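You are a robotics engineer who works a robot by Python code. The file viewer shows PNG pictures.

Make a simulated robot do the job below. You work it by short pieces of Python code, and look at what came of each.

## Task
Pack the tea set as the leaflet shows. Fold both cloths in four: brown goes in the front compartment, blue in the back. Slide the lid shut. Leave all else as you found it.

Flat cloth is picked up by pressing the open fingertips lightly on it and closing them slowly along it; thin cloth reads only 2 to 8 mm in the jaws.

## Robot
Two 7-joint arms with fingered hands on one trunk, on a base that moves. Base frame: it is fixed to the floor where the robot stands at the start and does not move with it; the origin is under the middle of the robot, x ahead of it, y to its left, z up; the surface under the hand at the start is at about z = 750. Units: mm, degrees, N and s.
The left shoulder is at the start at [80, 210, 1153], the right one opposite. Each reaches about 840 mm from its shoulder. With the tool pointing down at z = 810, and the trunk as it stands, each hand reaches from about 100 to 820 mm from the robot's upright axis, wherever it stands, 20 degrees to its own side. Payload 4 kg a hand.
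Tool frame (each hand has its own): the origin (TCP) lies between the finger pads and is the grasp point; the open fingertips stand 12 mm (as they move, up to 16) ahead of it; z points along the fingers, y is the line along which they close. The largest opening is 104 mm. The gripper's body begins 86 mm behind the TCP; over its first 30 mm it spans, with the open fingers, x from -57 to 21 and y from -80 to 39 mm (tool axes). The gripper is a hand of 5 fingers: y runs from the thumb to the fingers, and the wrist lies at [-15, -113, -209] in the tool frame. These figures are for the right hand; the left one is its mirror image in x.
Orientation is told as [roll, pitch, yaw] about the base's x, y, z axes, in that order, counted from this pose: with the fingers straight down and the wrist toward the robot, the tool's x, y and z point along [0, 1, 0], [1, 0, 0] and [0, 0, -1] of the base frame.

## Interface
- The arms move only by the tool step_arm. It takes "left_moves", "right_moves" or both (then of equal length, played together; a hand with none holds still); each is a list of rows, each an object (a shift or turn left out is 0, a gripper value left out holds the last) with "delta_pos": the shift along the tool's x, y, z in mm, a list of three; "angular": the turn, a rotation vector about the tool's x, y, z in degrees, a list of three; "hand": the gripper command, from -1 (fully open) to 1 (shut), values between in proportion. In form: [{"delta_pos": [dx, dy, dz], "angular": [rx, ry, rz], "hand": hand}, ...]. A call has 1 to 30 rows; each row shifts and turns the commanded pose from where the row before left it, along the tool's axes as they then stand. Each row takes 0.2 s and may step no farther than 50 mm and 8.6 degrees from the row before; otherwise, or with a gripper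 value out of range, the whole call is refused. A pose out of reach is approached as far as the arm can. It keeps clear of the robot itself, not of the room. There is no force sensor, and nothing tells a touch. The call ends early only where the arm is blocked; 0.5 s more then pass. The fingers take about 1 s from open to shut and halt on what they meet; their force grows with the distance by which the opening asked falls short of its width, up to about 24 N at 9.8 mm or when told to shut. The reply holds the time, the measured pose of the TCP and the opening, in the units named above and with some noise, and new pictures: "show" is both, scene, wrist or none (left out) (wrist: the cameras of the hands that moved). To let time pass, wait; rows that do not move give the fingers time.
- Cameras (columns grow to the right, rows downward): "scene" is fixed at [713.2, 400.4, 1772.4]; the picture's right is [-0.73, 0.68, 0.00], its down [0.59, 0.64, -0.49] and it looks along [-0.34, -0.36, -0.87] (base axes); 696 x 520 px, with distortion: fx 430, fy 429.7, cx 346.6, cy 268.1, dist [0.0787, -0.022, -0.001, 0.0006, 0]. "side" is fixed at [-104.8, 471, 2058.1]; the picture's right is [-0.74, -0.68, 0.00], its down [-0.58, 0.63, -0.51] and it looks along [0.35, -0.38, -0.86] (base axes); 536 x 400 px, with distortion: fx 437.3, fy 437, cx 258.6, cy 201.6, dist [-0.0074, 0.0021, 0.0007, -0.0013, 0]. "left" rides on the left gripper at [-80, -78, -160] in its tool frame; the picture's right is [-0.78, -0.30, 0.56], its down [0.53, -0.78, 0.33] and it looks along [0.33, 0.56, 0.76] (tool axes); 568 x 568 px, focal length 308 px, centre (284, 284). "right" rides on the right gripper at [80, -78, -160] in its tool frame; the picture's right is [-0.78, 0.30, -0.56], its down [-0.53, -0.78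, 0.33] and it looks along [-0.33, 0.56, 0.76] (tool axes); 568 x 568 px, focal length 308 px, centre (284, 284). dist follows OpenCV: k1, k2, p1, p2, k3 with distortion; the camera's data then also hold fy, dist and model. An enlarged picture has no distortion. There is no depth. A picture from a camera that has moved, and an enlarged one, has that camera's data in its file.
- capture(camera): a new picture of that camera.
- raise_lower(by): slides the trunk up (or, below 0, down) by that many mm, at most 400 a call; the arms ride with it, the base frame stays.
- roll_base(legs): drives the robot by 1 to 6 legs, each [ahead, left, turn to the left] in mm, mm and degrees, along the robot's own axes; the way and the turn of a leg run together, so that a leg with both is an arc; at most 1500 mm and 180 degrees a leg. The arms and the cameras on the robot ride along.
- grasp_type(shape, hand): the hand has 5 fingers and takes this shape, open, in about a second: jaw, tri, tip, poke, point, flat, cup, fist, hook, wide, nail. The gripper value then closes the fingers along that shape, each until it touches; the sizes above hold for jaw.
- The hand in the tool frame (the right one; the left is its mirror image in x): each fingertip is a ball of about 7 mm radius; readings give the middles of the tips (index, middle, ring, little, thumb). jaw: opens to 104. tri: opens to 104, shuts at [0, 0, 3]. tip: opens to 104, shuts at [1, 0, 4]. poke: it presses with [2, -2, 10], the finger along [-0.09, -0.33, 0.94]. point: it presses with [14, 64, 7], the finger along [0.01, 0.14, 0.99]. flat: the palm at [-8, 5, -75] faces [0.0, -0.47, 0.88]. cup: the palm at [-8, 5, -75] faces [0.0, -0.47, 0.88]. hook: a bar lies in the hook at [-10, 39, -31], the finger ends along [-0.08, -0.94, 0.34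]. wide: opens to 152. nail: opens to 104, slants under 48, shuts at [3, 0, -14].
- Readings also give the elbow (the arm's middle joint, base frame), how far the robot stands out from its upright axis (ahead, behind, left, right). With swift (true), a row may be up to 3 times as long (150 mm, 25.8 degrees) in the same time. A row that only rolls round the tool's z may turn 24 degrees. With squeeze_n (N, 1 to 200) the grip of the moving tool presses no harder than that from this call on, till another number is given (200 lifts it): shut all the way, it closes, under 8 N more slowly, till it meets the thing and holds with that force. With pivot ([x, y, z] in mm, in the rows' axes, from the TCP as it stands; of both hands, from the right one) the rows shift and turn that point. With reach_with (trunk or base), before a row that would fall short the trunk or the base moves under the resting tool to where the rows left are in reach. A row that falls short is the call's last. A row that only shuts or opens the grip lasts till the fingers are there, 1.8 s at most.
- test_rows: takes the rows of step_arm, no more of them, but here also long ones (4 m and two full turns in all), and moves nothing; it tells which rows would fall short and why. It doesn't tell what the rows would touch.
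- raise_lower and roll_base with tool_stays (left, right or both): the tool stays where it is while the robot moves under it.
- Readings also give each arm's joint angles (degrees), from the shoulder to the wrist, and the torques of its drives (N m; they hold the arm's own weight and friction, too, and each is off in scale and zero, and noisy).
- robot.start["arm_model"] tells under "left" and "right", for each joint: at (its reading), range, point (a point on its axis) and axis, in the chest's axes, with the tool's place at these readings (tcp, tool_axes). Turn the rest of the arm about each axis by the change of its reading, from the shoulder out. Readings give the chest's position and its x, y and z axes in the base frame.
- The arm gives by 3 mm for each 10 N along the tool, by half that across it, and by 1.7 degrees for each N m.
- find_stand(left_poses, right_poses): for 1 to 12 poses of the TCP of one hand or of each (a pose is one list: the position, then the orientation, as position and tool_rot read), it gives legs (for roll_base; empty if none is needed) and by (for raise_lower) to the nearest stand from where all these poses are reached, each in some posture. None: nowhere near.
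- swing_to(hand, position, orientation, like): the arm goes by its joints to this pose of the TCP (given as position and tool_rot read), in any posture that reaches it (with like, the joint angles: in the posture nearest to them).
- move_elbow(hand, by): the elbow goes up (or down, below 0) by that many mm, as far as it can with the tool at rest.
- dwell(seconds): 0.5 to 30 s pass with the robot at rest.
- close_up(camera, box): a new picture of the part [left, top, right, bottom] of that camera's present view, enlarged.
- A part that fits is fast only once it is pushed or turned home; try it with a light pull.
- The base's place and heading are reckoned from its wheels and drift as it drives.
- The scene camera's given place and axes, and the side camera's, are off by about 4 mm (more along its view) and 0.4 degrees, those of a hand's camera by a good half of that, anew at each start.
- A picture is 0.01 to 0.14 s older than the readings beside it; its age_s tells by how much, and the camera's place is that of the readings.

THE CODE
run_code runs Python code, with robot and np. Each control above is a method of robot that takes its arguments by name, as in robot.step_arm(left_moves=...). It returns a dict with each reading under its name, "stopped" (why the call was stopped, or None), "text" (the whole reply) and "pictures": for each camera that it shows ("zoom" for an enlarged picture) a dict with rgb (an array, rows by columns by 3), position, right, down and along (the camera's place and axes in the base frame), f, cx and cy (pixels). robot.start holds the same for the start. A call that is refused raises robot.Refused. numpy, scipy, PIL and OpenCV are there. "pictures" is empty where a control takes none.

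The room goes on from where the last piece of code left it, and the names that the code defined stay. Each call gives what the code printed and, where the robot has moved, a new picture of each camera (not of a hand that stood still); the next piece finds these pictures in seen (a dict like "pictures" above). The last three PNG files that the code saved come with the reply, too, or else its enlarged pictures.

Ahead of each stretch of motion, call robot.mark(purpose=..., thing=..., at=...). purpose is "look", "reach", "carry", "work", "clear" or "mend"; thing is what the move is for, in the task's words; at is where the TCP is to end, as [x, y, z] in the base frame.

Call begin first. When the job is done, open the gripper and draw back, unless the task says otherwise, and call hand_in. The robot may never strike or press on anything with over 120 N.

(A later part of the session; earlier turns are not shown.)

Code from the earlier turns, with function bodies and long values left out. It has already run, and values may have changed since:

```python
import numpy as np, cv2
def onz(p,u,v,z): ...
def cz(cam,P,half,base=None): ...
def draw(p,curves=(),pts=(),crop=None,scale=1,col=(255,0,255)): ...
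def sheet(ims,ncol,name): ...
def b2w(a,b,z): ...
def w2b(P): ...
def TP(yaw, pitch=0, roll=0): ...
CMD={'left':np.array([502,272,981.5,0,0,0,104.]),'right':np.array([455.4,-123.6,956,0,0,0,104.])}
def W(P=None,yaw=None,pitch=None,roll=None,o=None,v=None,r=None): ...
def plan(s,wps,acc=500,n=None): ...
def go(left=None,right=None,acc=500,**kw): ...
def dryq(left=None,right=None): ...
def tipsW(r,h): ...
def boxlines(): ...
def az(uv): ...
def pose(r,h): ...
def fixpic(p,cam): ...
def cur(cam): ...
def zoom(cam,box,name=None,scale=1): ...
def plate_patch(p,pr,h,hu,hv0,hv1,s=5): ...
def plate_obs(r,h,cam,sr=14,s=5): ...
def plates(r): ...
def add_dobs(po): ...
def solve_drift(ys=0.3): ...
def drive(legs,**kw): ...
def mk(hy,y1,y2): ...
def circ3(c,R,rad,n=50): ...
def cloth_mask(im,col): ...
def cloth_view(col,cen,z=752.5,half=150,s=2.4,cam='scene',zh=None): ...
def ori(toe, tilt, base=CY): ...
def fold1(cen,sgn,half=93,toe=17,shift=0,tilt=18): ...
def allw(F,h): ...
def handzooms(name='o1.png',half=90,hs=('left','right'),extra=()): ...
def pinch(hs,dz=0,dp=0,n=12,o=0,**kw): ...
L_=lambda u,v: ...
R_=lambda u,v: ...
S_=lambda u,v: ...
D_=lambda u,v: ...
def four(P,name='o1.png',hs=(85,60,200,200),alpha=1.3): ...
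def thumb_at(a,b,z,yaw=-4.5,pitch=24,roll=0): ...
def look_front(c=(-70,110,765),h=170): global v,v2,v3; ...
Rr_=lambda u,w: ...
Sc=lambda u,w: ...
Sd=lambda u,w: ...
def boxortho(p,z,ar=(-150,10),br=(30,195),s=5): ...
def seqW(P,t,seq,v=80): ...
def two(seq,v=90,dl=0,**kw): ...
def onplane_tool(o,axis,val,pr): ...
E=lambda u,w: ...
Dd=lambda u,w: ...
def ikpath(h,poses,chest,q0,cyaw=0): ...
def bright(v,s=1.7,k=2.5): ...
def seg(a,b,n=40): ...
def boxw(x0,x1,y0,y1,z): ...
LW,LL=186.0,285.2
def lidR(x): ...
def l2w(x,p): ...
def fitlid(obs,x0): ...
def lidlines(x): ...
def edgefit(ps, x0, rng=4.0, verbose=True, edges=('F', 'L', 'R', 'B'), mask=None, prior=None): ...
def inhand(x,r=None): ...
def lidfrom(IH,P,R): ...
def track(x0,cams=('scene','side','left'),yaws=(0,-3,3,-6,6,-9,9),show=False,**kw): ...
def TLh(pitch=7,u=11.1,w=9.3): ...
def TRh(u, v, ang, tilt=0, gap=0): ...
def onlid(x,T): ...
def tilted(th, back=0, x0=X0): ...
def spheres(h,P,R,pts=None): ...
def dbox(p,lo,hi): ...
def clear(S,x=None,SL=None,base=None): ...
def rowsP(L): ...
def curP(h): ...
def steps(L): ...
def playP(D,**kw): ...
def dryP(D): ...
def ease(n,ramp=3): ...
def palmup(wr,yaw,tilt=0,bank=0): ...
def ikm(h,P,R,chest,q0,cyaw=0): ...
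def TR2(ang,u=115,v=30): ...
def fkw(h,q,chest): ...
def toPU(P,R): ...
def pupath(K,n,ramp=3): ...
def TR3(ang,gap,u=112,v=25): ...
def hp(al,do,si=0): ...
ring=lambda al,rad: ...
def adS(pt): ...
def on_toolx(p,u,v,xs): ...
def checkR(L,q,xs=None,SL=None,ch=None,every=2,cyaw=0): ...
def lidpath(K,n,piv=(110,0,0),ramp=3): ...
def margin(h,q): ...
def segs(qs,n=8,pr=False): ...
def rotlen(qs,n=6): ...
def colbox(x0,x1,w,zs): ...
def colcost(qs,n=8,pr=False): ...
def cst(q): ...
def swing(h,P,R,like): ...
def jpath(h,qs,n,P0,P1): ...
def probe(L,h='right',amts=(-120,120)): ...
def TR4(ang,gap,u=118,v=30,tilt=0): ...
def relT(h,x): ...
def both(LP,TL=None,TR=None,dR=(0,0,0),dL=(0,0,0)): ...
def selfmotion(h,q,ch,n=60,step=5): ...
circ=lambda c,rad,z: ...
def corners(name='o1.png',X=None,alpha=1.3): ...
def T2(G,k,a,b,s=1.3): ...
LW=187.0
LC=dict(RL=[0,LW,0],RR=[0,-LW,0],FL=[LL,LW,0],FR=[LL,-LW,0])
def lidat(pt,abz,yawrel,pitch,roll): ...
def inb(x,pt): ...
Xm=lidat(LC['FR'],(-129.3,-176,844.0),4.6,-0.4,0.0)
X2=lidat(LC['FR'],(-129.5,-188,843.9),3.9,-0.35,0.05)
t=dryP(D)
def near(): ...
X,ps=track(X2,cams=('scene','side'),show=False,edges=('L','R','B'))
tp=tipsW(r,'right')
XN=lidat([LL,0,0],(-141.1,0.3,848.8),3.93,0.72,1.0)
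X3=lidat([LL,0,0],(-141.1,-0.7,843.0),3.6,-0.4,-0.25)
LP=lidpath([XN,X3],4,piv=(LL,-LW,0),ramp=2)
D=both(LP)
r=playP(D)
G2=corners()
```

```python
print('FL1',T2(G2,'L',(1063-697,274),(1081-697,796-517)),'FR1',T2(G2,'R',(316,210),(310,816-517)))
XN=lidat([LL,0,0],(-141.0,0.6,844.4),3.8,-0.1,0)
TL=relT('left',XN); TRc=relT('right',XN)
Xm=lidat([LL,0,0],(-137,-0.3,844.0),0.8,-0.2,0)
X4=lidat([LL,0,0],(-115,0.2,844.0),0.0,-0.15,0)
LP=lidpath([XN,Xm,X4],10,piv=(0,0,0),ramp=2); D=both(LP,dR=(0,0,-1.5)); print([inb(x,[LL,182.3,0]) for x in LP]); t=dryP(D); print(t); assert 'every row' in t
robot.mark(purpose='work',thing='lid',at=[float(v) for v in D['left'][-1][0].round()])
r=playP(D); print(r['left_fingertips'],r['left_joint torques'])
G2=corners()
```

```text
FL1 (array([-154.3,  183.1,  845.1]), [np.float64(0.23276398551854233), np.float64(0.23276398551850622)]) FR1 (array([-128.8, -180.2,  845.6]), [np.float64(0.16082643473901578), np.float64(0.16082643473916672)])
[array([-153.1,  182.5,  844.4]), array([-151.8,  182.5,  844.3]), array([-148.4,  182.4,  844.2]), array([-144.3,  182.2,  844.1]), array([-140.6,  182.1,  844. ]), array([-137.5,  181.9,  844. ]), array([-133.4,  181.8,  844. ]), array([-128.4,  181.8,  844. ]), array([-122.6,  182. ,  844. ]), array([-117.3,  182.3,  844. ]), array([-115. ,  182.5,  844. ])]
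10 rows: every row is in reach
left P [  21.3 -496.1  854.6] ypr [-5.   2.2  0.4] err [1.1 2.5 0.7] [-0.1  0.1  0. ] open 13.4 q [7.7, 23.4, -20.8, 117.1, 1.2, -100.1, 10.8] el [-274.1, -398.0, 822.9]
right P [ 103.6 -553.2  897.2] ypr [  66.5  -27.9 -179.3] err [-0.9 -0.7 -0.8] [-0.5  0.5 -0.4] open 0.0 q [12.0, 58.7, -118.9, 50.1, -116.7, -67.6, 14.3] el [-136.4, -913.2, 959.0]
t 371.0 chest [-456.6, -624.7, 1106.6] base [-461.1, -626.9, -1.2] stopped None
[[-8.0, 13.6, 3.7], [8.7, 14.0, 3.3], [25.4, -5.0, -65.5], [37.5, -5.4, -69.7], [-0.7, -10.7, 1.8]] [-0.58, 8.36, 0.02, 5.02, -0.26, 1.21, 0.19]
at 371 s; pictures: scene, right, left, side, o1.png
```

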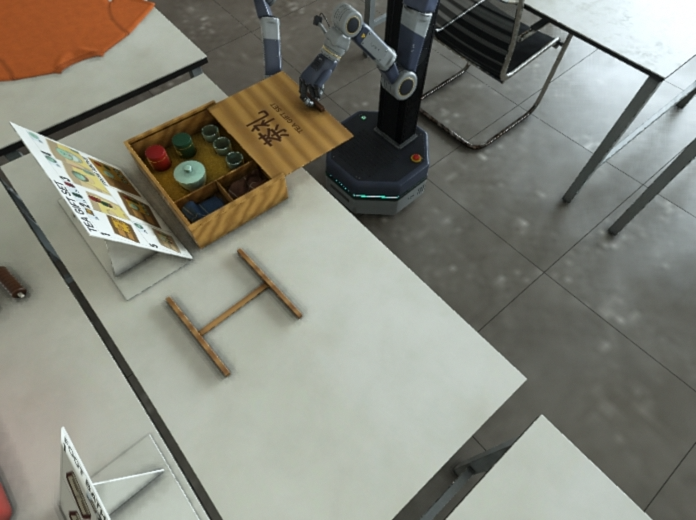

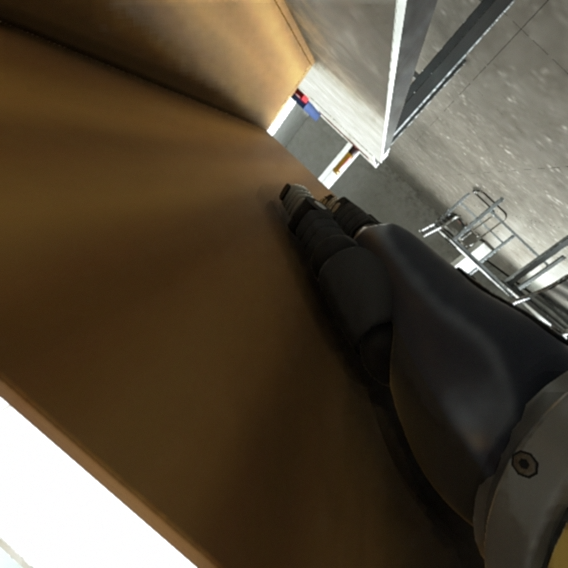

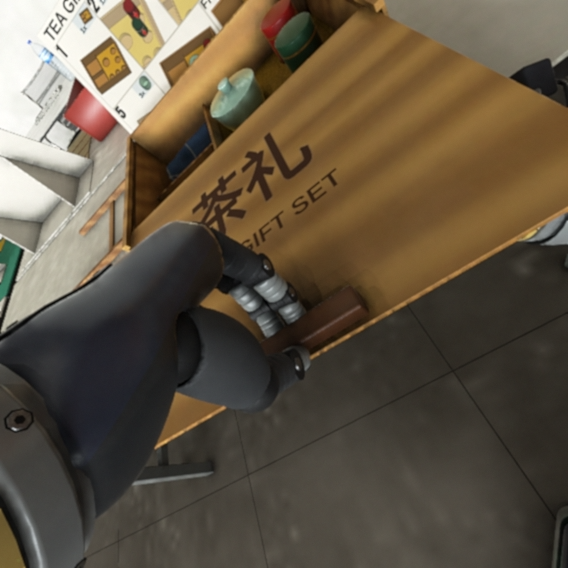

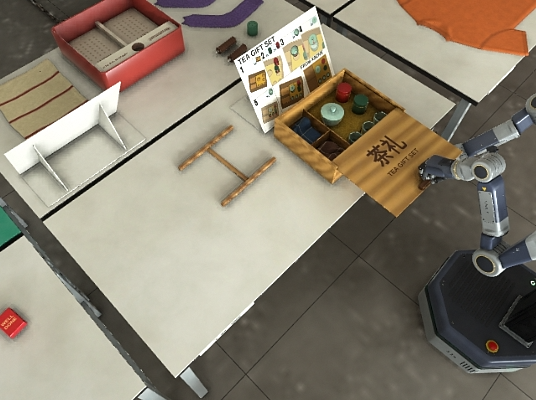

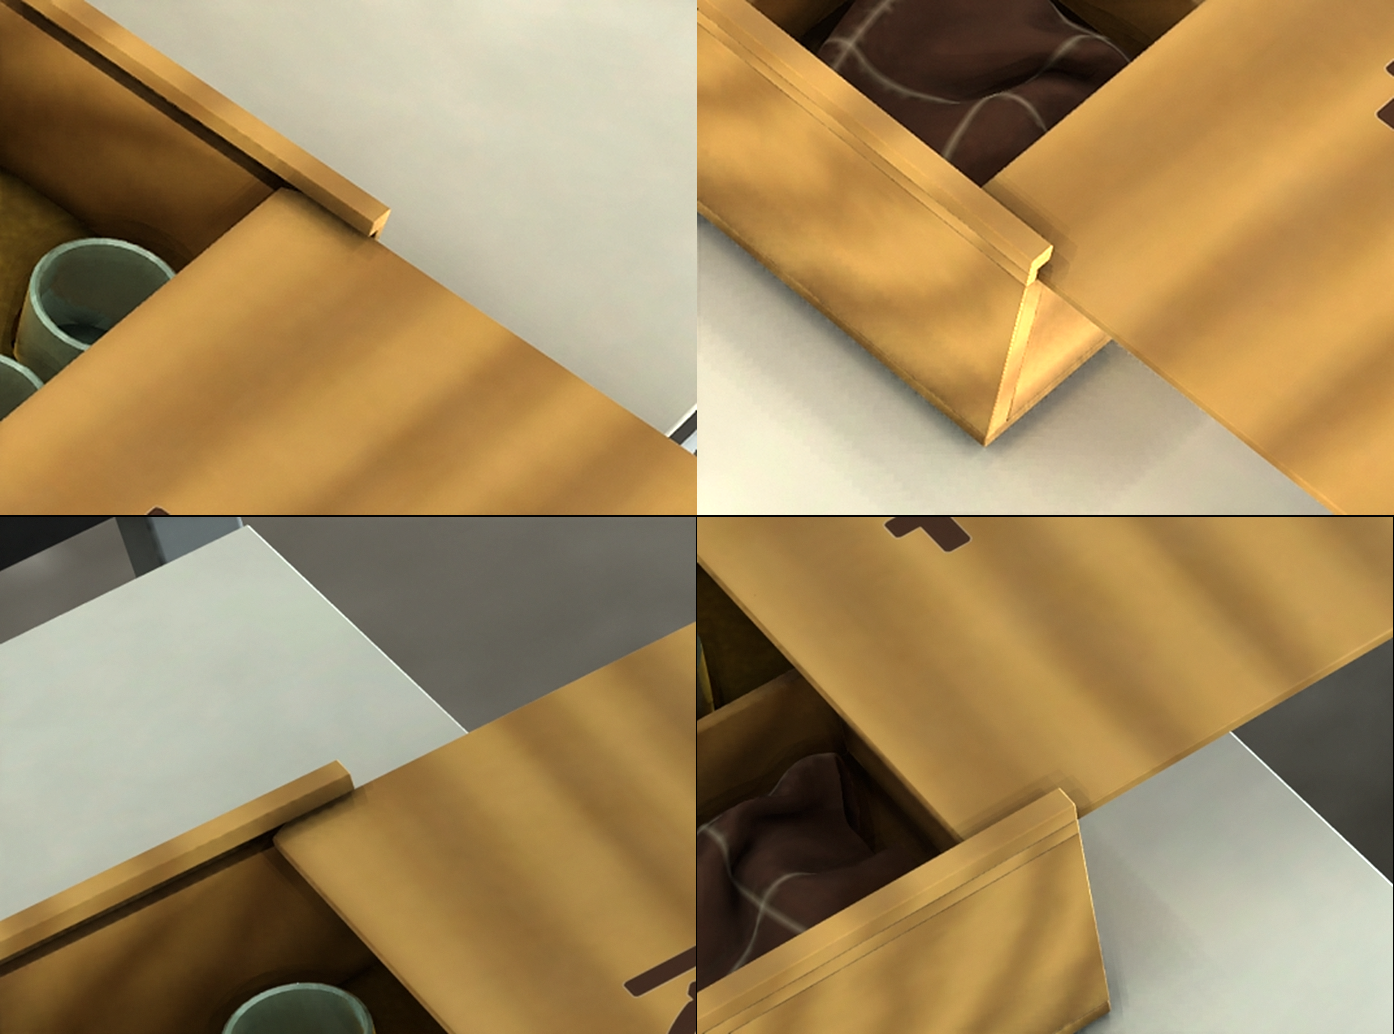

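```python
X,ps=track(X4,cams=('scene','side'),show=False,edges=('L','R','B')); print([inb(X,v) for v in LC.values()],inb(X,[0,0,0]))
PLm=pose(r,'left')[0]; print('tcp in box',w2b(PLm),'cmd',w2b(CMD['left'][:3]))
G3={c:cz(c,l2w(X,LC['RL']),h) for c,h in (('side',30),('scene',38))}; G4={c:cz(c,l2w(X,LC['RR']),h) for c,h in (('side',30),('scene',38))}
sheet([draw(p,[],[l2w(X,LC[k])],scale=1.3 if c=='side' else 1) for G,k in ((G3,'RL'),(G4,'RR')) for c,p in G.items()],2,'o1.png')
```

```text
0 {'L': (37, 0.0), 'R': (36, -0.3), 'B': (30, 0.0)}
1 {'L': (32, -0.3), 'R': (36, 0.7), 'B': (26, -0.3)}
lid [  10.  -493.   845.4   -3.8    0.4    0.1] {'RL': [22.3, -306.4, 845.6], 'RR': [-2.4, -679.6, 845.1], 'FL': [306.9, -325.2, 847.4], 'FR': [282.2, -698.4, 846.9]}
[array([-402.6,  187.5,  845.6]), array([-398.2, -186.5,  845.1]), array([-117.4,  190.9,  847.4]), array([-113. , -183.1,  846.9])] [-400.4    0.5  845.4]
tcp in box [-388.9   -1.7  854.6] cmd [-389.8   -4.2  853.9]
at 371 s; pictures: o1.png
```

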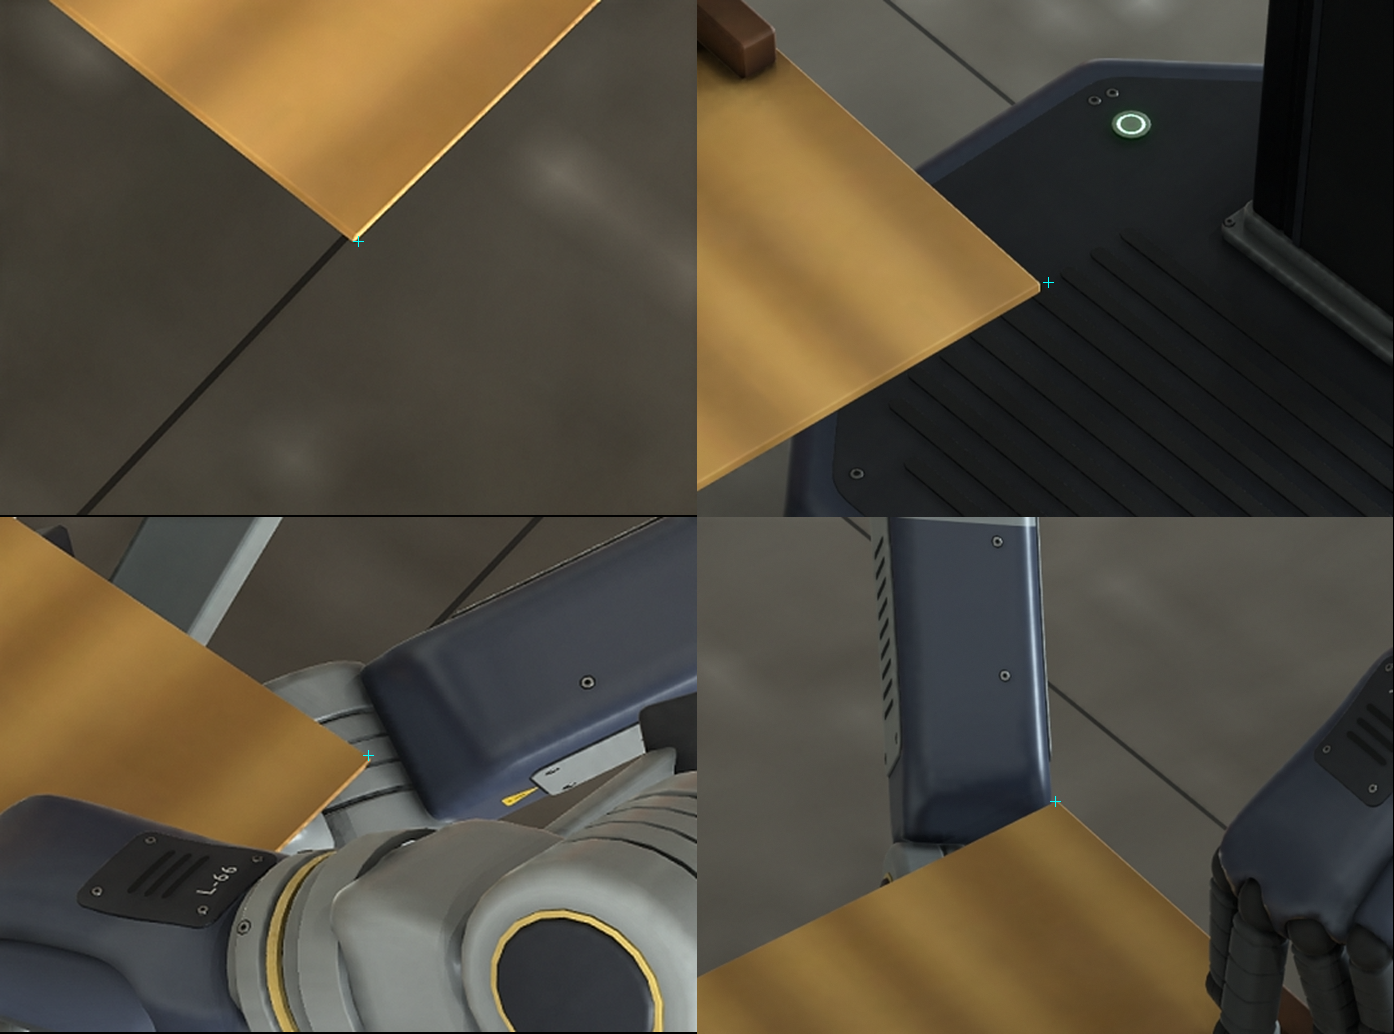

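```python
a=T2({'sideA':G3['side'],'sceneA':G3['scene']},'A',(354,236),(1039-697,285))[0]; b=T2({'sideA':G4['side'],'sceneA':G4['scene']},'A',(368,759-517),(1055-697,801-517))[0]
print(a,b,(a+b)/2); mid=(a+b)/2
db=float(np.clip(0.4-mid[1],-2,2)); dz=float(np.clip(844.8-mid[2],-1.5,1.5)); print(db,dz)
c=w2b(CMD['left'][:3]); Pm=b2w(c[0]+40,c[1]+db,CMD['left'][2]+dz); Pe=b2w(c[0]+170,c[1]+db,CMD['left'][2]+dz)
Q=plan(CMD['left'],[W(Pm,yaw=-4.6,roll=0.2,v=60),W(Pe,v=70)],300); n=len(Q)-1
Lp=[(q[:3],TP(*q[3:6]),0) for q in Q]
K0=toPU(*curP('right')[:2]); Rp=pupath([K0,K0+[-8,-8,-12,0,0,0],K0+[-45,-35,-18,0,0,0]],n)
t=dryP({'left':Lp,'right':Rp}); print(t); assert 'every row' in t
robot.mark(purpose='work',thing='lid',at=[float(v) for v in Pe.round()])
r=playP({'left':Lp,'right':Rp},squeeze_n=9); print(r['left_fingertips'],r['left_joint torques'])
G2=corners()
vs={c:cz(c,b2w(-30,0,845),h) for c,h in (('scene',120),('side',100))}
sheet([cv2.convertScaleAbs(draw(v,boxlines()),alpha=1.2) for v in vs.values()],2,'o2.png')
```

```text
[-400.6  185.7  843.8] [-398.6 -186.6  844.3] [-399.6   -0.5  844. ]
0.8500000000000029 0.75
14 rows: every row is in reach
left P [ 190.6 -511.5  855.2] ypr [-5.   2.5  0.3] err [ 0.9 -0.6  0.5] [ 0.1 -0.2 -0.4] open 14.9 q [2.8, 47.1, -17.0, 76.7, 6.4, -82.9, 10.7] el [-167.6, -405.6, 887.9]
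right P [  59.2 -587.3  878. ] ypr [  66.4  -28.  -179.3] err [-0.2  0.2 -2. ] [-0.6  0.5 -0.5] open 0.0 q [22.1, 56.6, -124.9, 59.8, -119.5, -69.5, 8.9] el [-151.2, -953.3, 949.4]
t 374.1 chest [-456.0, -624.9, 1107.2] base [-461.1, -626.9, -1.2] stopped None
[[-8.5, 14.1, 4.3], [7.6, 13.8, 3.0], [25.4, -5.0, -65.5], [37.5, -5.4, -69.7], [1.2, -12.9, 2.3]] [-0.26, 14.67, 0.8, 6.66, -0.28, 1.25, 0.14]
at 374 s; pictures: scene, right, left, side, o1.png, o2.png
```

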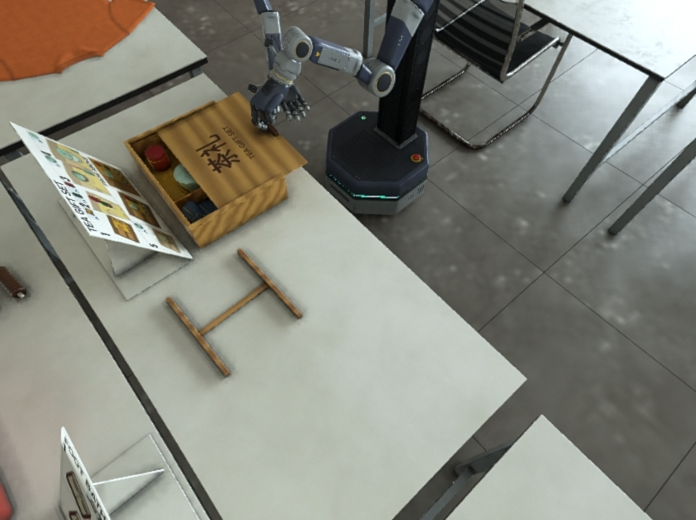

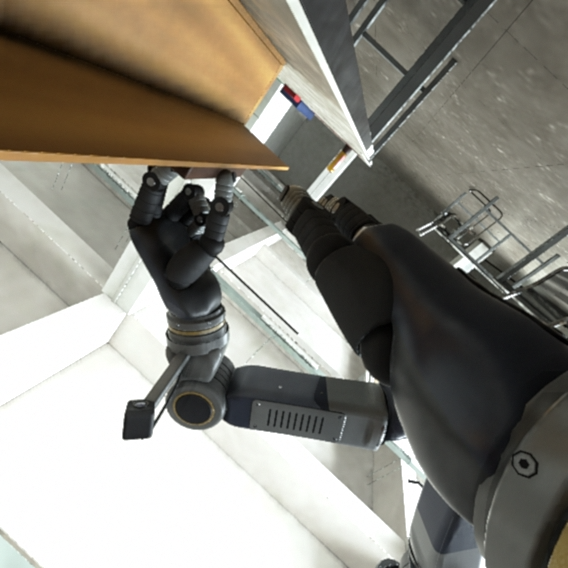

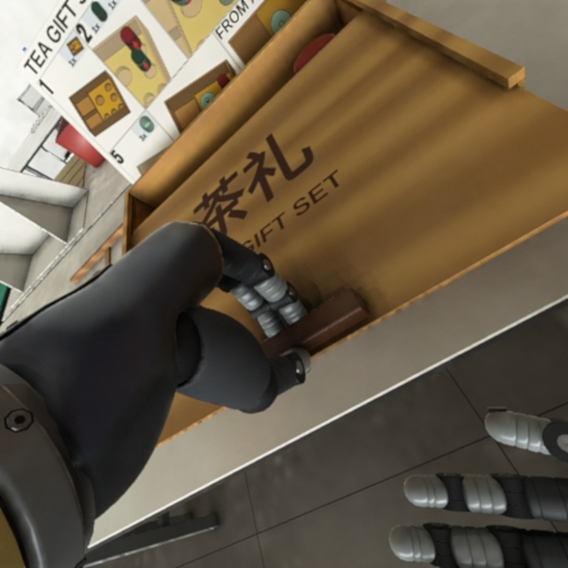

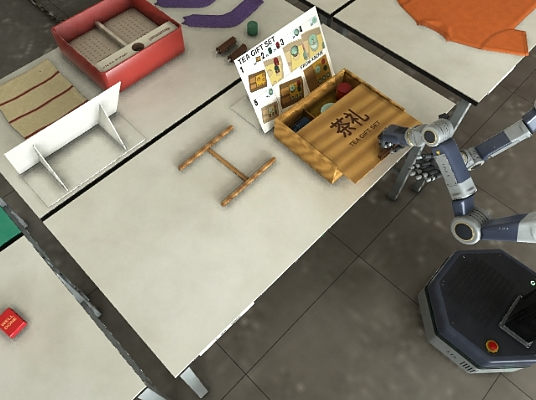

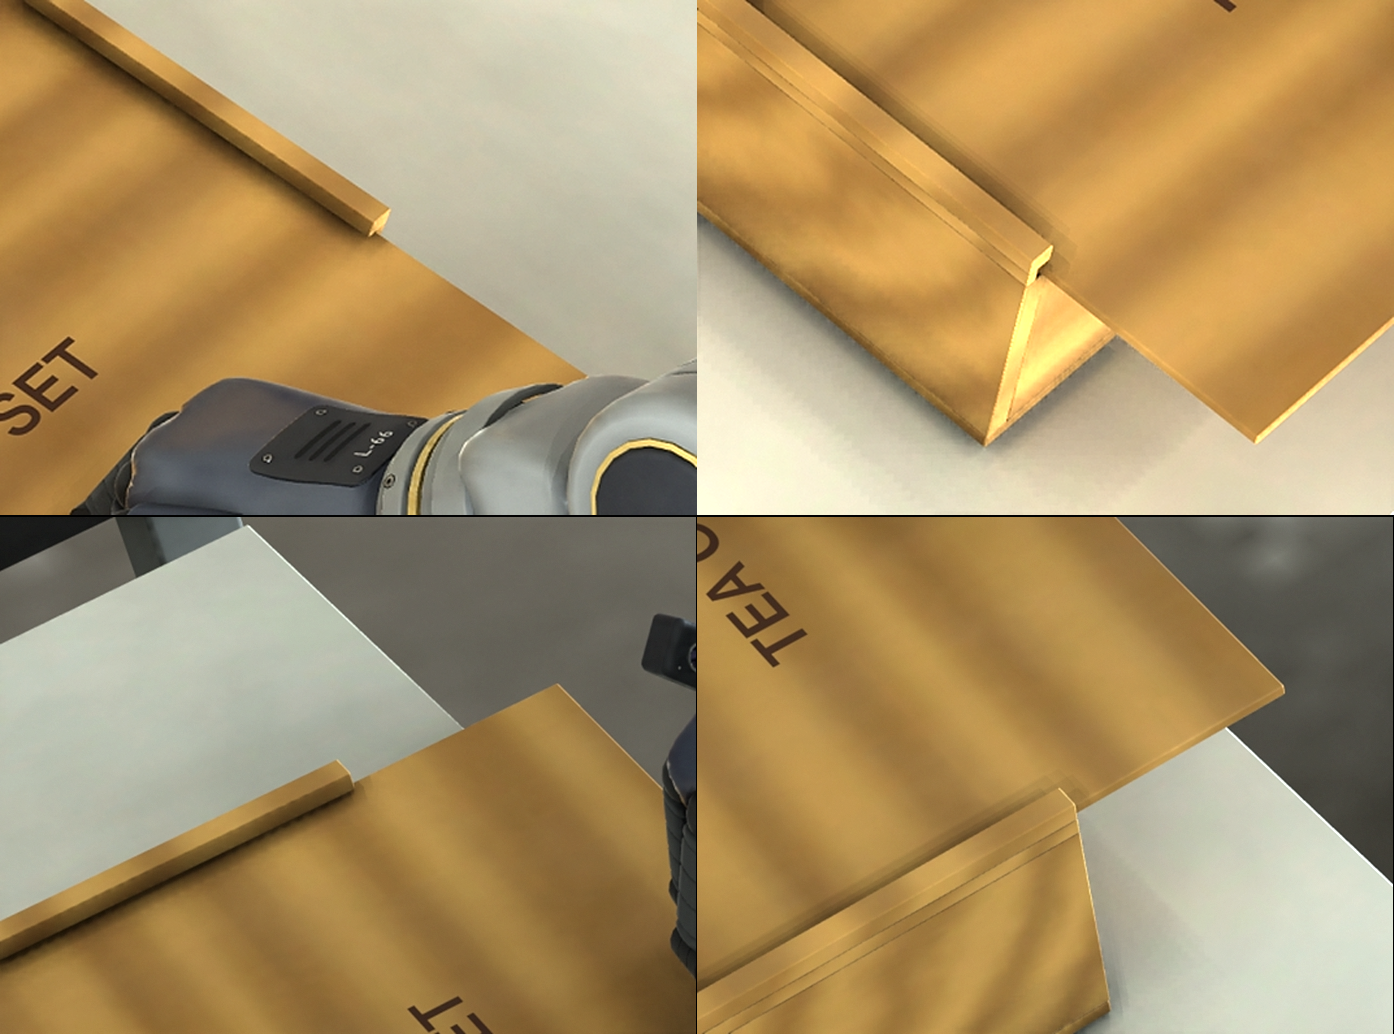

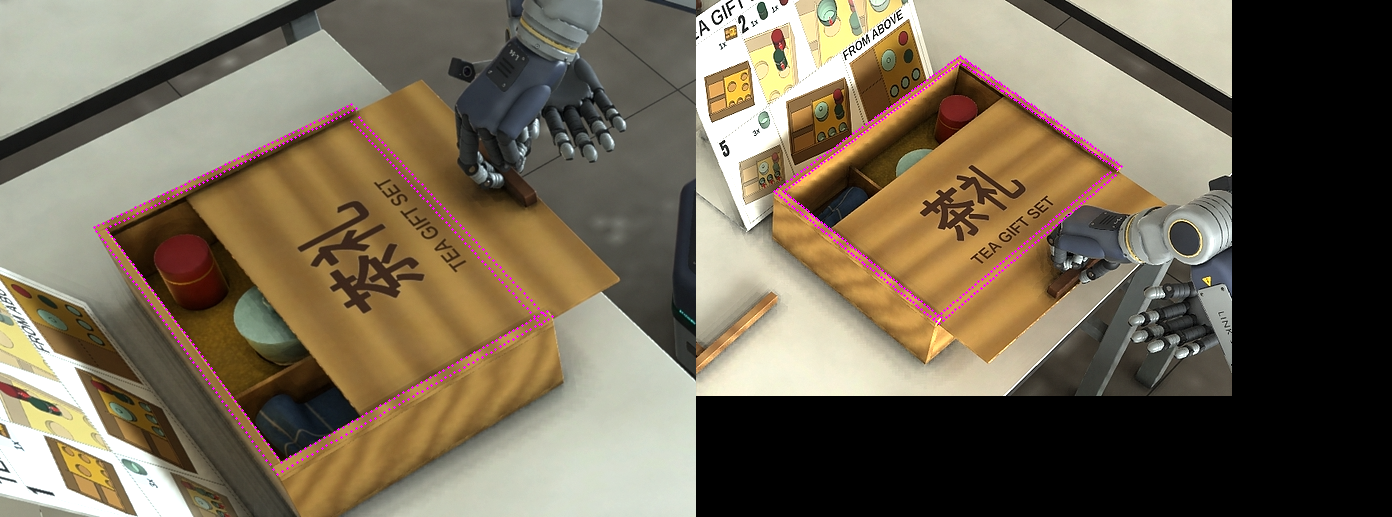

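```python
p=vs['scene']; A=[w2b(onz(p,u,v,844.5)) for u,v in ((188,203),(270,307),(357,416))]; print(A)
rl=T2(G2,'L',(1256-697,438),(1284-697,688-517))[0]; print('RL',rl)
gap=138.7-np.mean([a[0] for a in A]); gap2=-147.7-rl[0]; print(gap,gap2)
c=w2b(CMD['left'][:3]); d=min(gap,gap2+3)+1.0
Pm=b2w(c[0]+d-8,c[1]+1.2,CMD['left'][2]); Pe=b2w(c[0]+d,c[1]+1.2,CMD['left'][2])
wp=[W(Pm,v=70),W(Pe,v=20)]; t=dryq(left=wp); print(t); assert 'every row' in t and 70<d<95
robot.mark(purpose='work',thing='lid',at=[float(v) for v in Pe.round()])
r=go(left=wp,squeeze_n=9); print(r['left_fingertips'],r['left_joint torques'])
G2=corners()
ims=[]
for c_,h in (('side',30),('scene',38)):
    for b in (-178,178):
        p=cz(c_,b2w(138,b,846),h); ims.append(cv2.convertScaleAbs(draw(p,[],[b2w(147.7,np.sign(b)*191,852.5)],scale=1.3 if c_=='side' else 1),alpha=1.3))
sheet(ims,2,'o2.png')
```

```text
[array([  56.3, -173.2,  844.5]), array([ 57.6,   4.8, 844.5]), array([ 58. , 172.8, 844.5])]
RL [-230.6  185.1  844.2]
81.39915439392445 82.9
9 rows: every row is in reach
left P [ 274.6 -517.1  856.7] ypr [-5.   2.5  0.3] err [ 2.6 -1.   2. ] [ 0.1 -0.2 -0.4] open 15.8 q [-0.4, 61.2, -15.4, 49.6, 8.3, -70.3, 8.6] el [-121.1, -419.9, 945.8]
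t 376.1 chest [-455.8, -625.0, 1107.1] base [-461.1, -626.9, -1.3] stopped None
[[-8.5, 14.1, 4.3], [7.6, 13.8, 3.0], [25.4, -5.0, -65.5], [37.5, -5.4, -69.7], [-0.1, -12.9, 2.3]] [0.09, 18.21, 0.78, 7.36, -0.27, 1.38, 0.11]
at 376 s; pictures: scene, left, side, o1.png, o2.png
```

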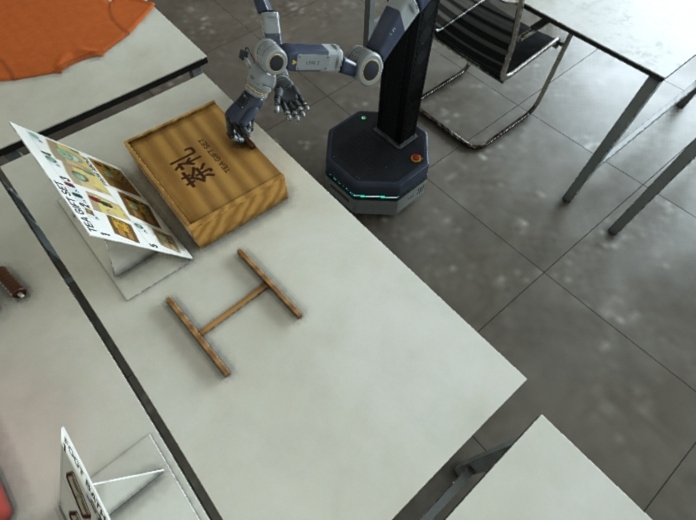

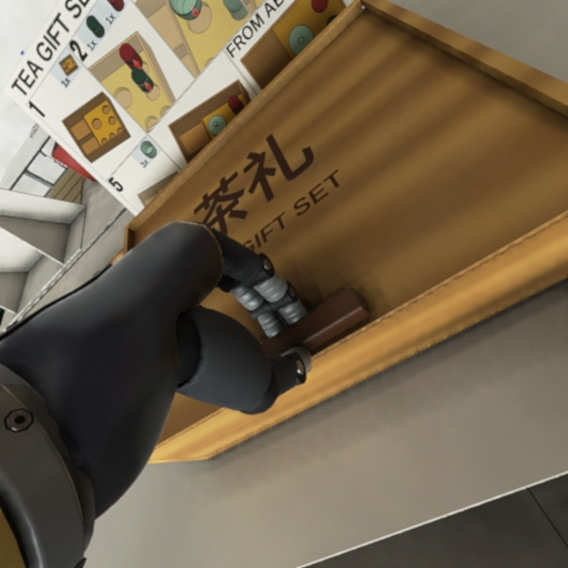

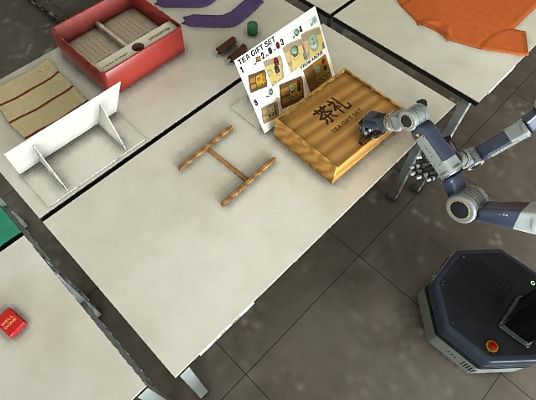

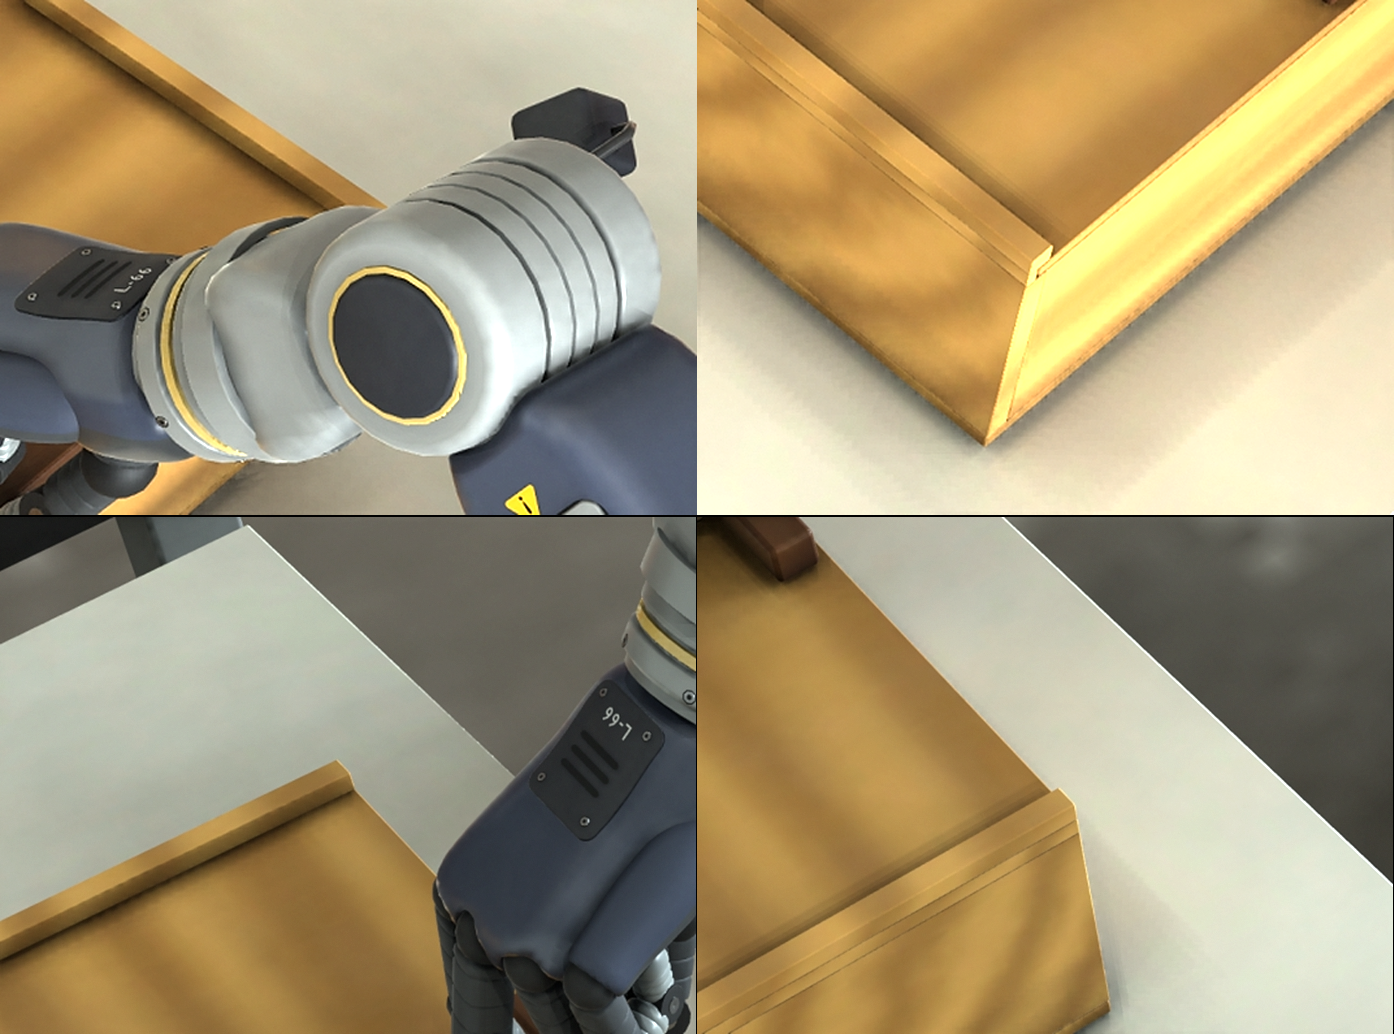

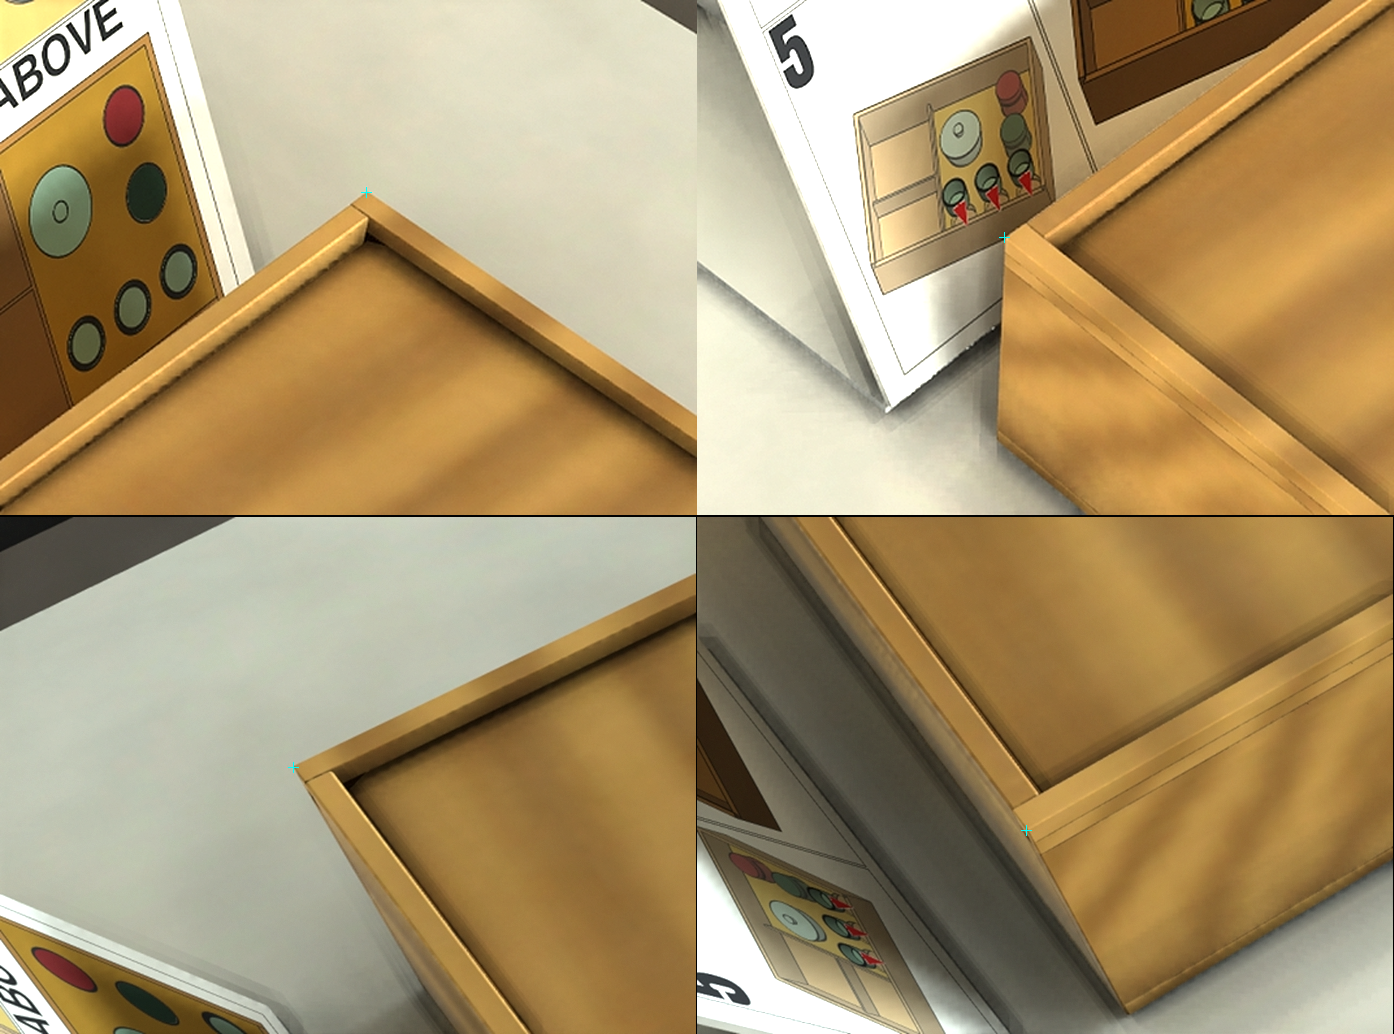

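```python
ims=[cv2.convertScaleAbs(cz('left',b2w(138,-150,845),48)['rgb'],alpha=1.5),cv2.convertScaleAbs(cz('left',b2w(-147,-80,843),48)['rgb'],alpha=1.2),
     cv2.convertScaleAbs(cz('right',b2w(-147,0,843),60)['rgb'],alpha=1.2),cv2.convertScaleAbs(cz('side',b2w(138,0,845),20)['rgb'],alpha=1.2)]
sheet(ims,2,'o1.png')
```

```text
at 376 s; pictures: o1.png
```

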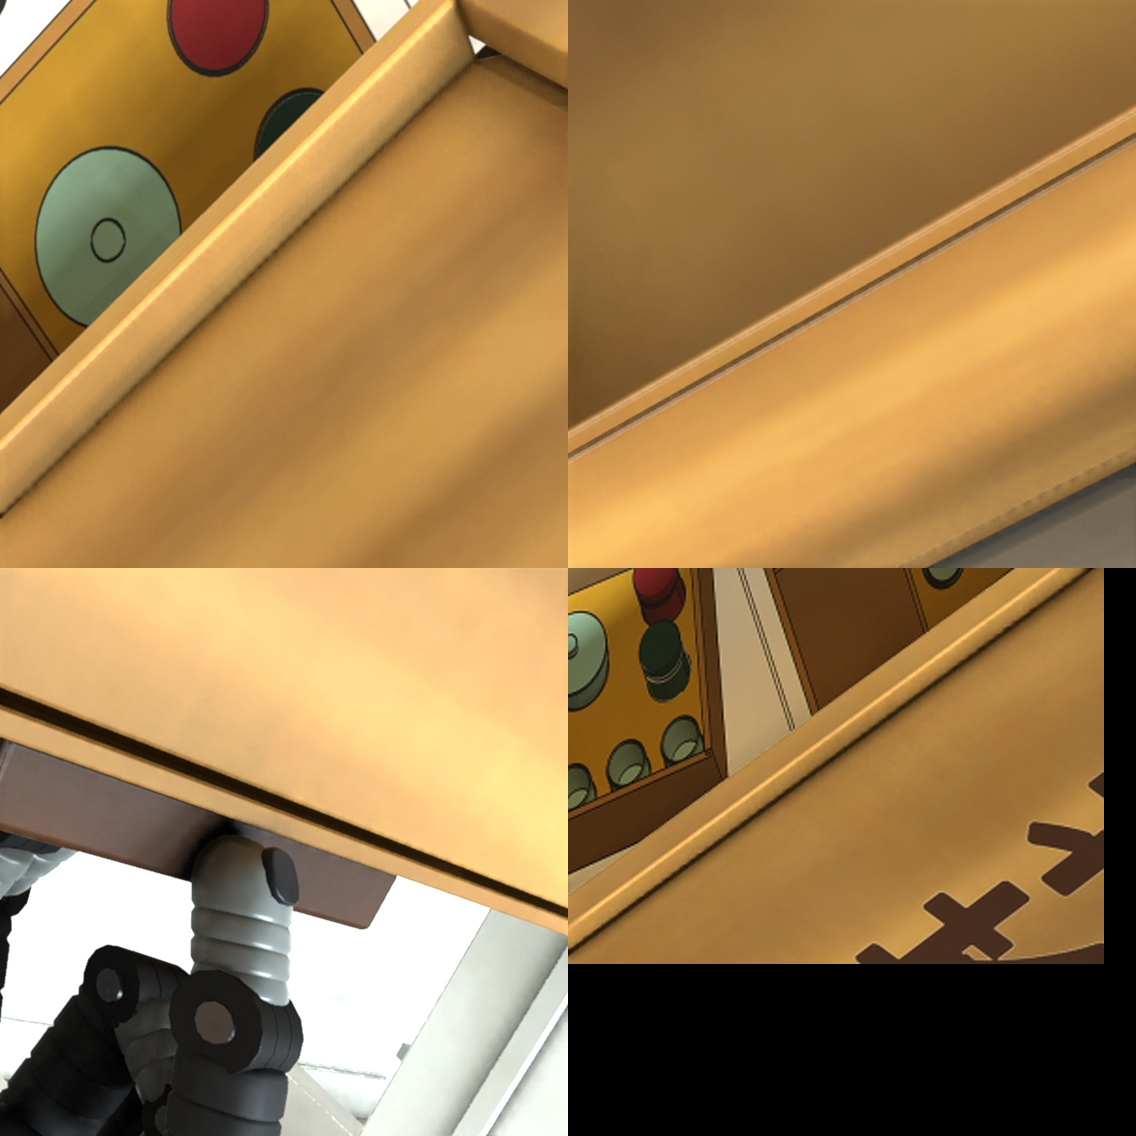

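```python
c=w2b(CMD['left'][:3]); z=CMD['left'][2]
Pe=b2w(c[0]+1.6,c[1]+0.5,z-1.5)
robot.mark(purpose='work',thing='lid',at=[float(v) for v in Pe.round()])
r=go(left=[W(Pe,v=8)],squeeze_n=9); print(r['left_fingertips'])
pl=cz('left',b2w(138,-150,845),48); sd_=cz('side',b2w(138,0,845),20)
wp=[W(Pe+[0,0,2],o=34,v=40),W(Pe+[-3,0,35],o=50,v=90),W([130,-470,965],pitch=6,o=104,v=180)]
t=dryq(left=wp); print(t); assert 'every row' in t
robot.mark(purpose='clear',thing='lid',at=[130,-470,965])
r=go(left=wp)
vs={c:cz(c,b2w(0,0,830),h) for c,h in (('scene',105),('side',85))}
sheet([cv2.convertScaleAbs(v['rgb'],alpha=1.2) for v in vs.values()]+[cv2.convertScaleAbs(pl['rgb'],alpha=1.5),cv2.convertScaleAbs(cz('side',b2w(138,0,845),20)['rgb'],alpha=1.2)],2,'o2.png')
G2=corners()
```

```text
left P [ 274.3 -516.4  855.4] ypr [-5.   2.5  0.3] err [ 0.7 -0.7  2.2] [ 0.1 -0.2 -0.4] open 15.6 q [-0.4, 61.3, -15.4, 49.1, 8.2, -69.7, 8.6] el [-120.1, -418.0, 943.0]
t 376.7 chest [-455.9, -625.0, 1107.2] base [-461.1, -626.9, -1.2] stopped None
[[-8.5, 14.1, 4.3], [7.6, 13.8, 3.0], [25.4, -5.0, -65.5], [37.5, -5.4, -69.7], [-0.1, -12.9, 2.3]]
13 rows: every row is in reach
left P [ 130.7 -467.8  964.6] ypr [-4.6  6.   0.2] err [ 0.7  2.2 -0.4] [-0.  0. -0.] open 97.7 q [8.3, 51.7, -14.7, 96.2, 10.3, -102.8, 8.2] el [-153.7, -386.5, 909.4]
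t 380.0 chest [-455.3, -625.5, 1106.3] base [-461.1, -626.9, -1.2] stopped None
at 383 s; pictures: scene, left, side, o2.png, o1.png
```

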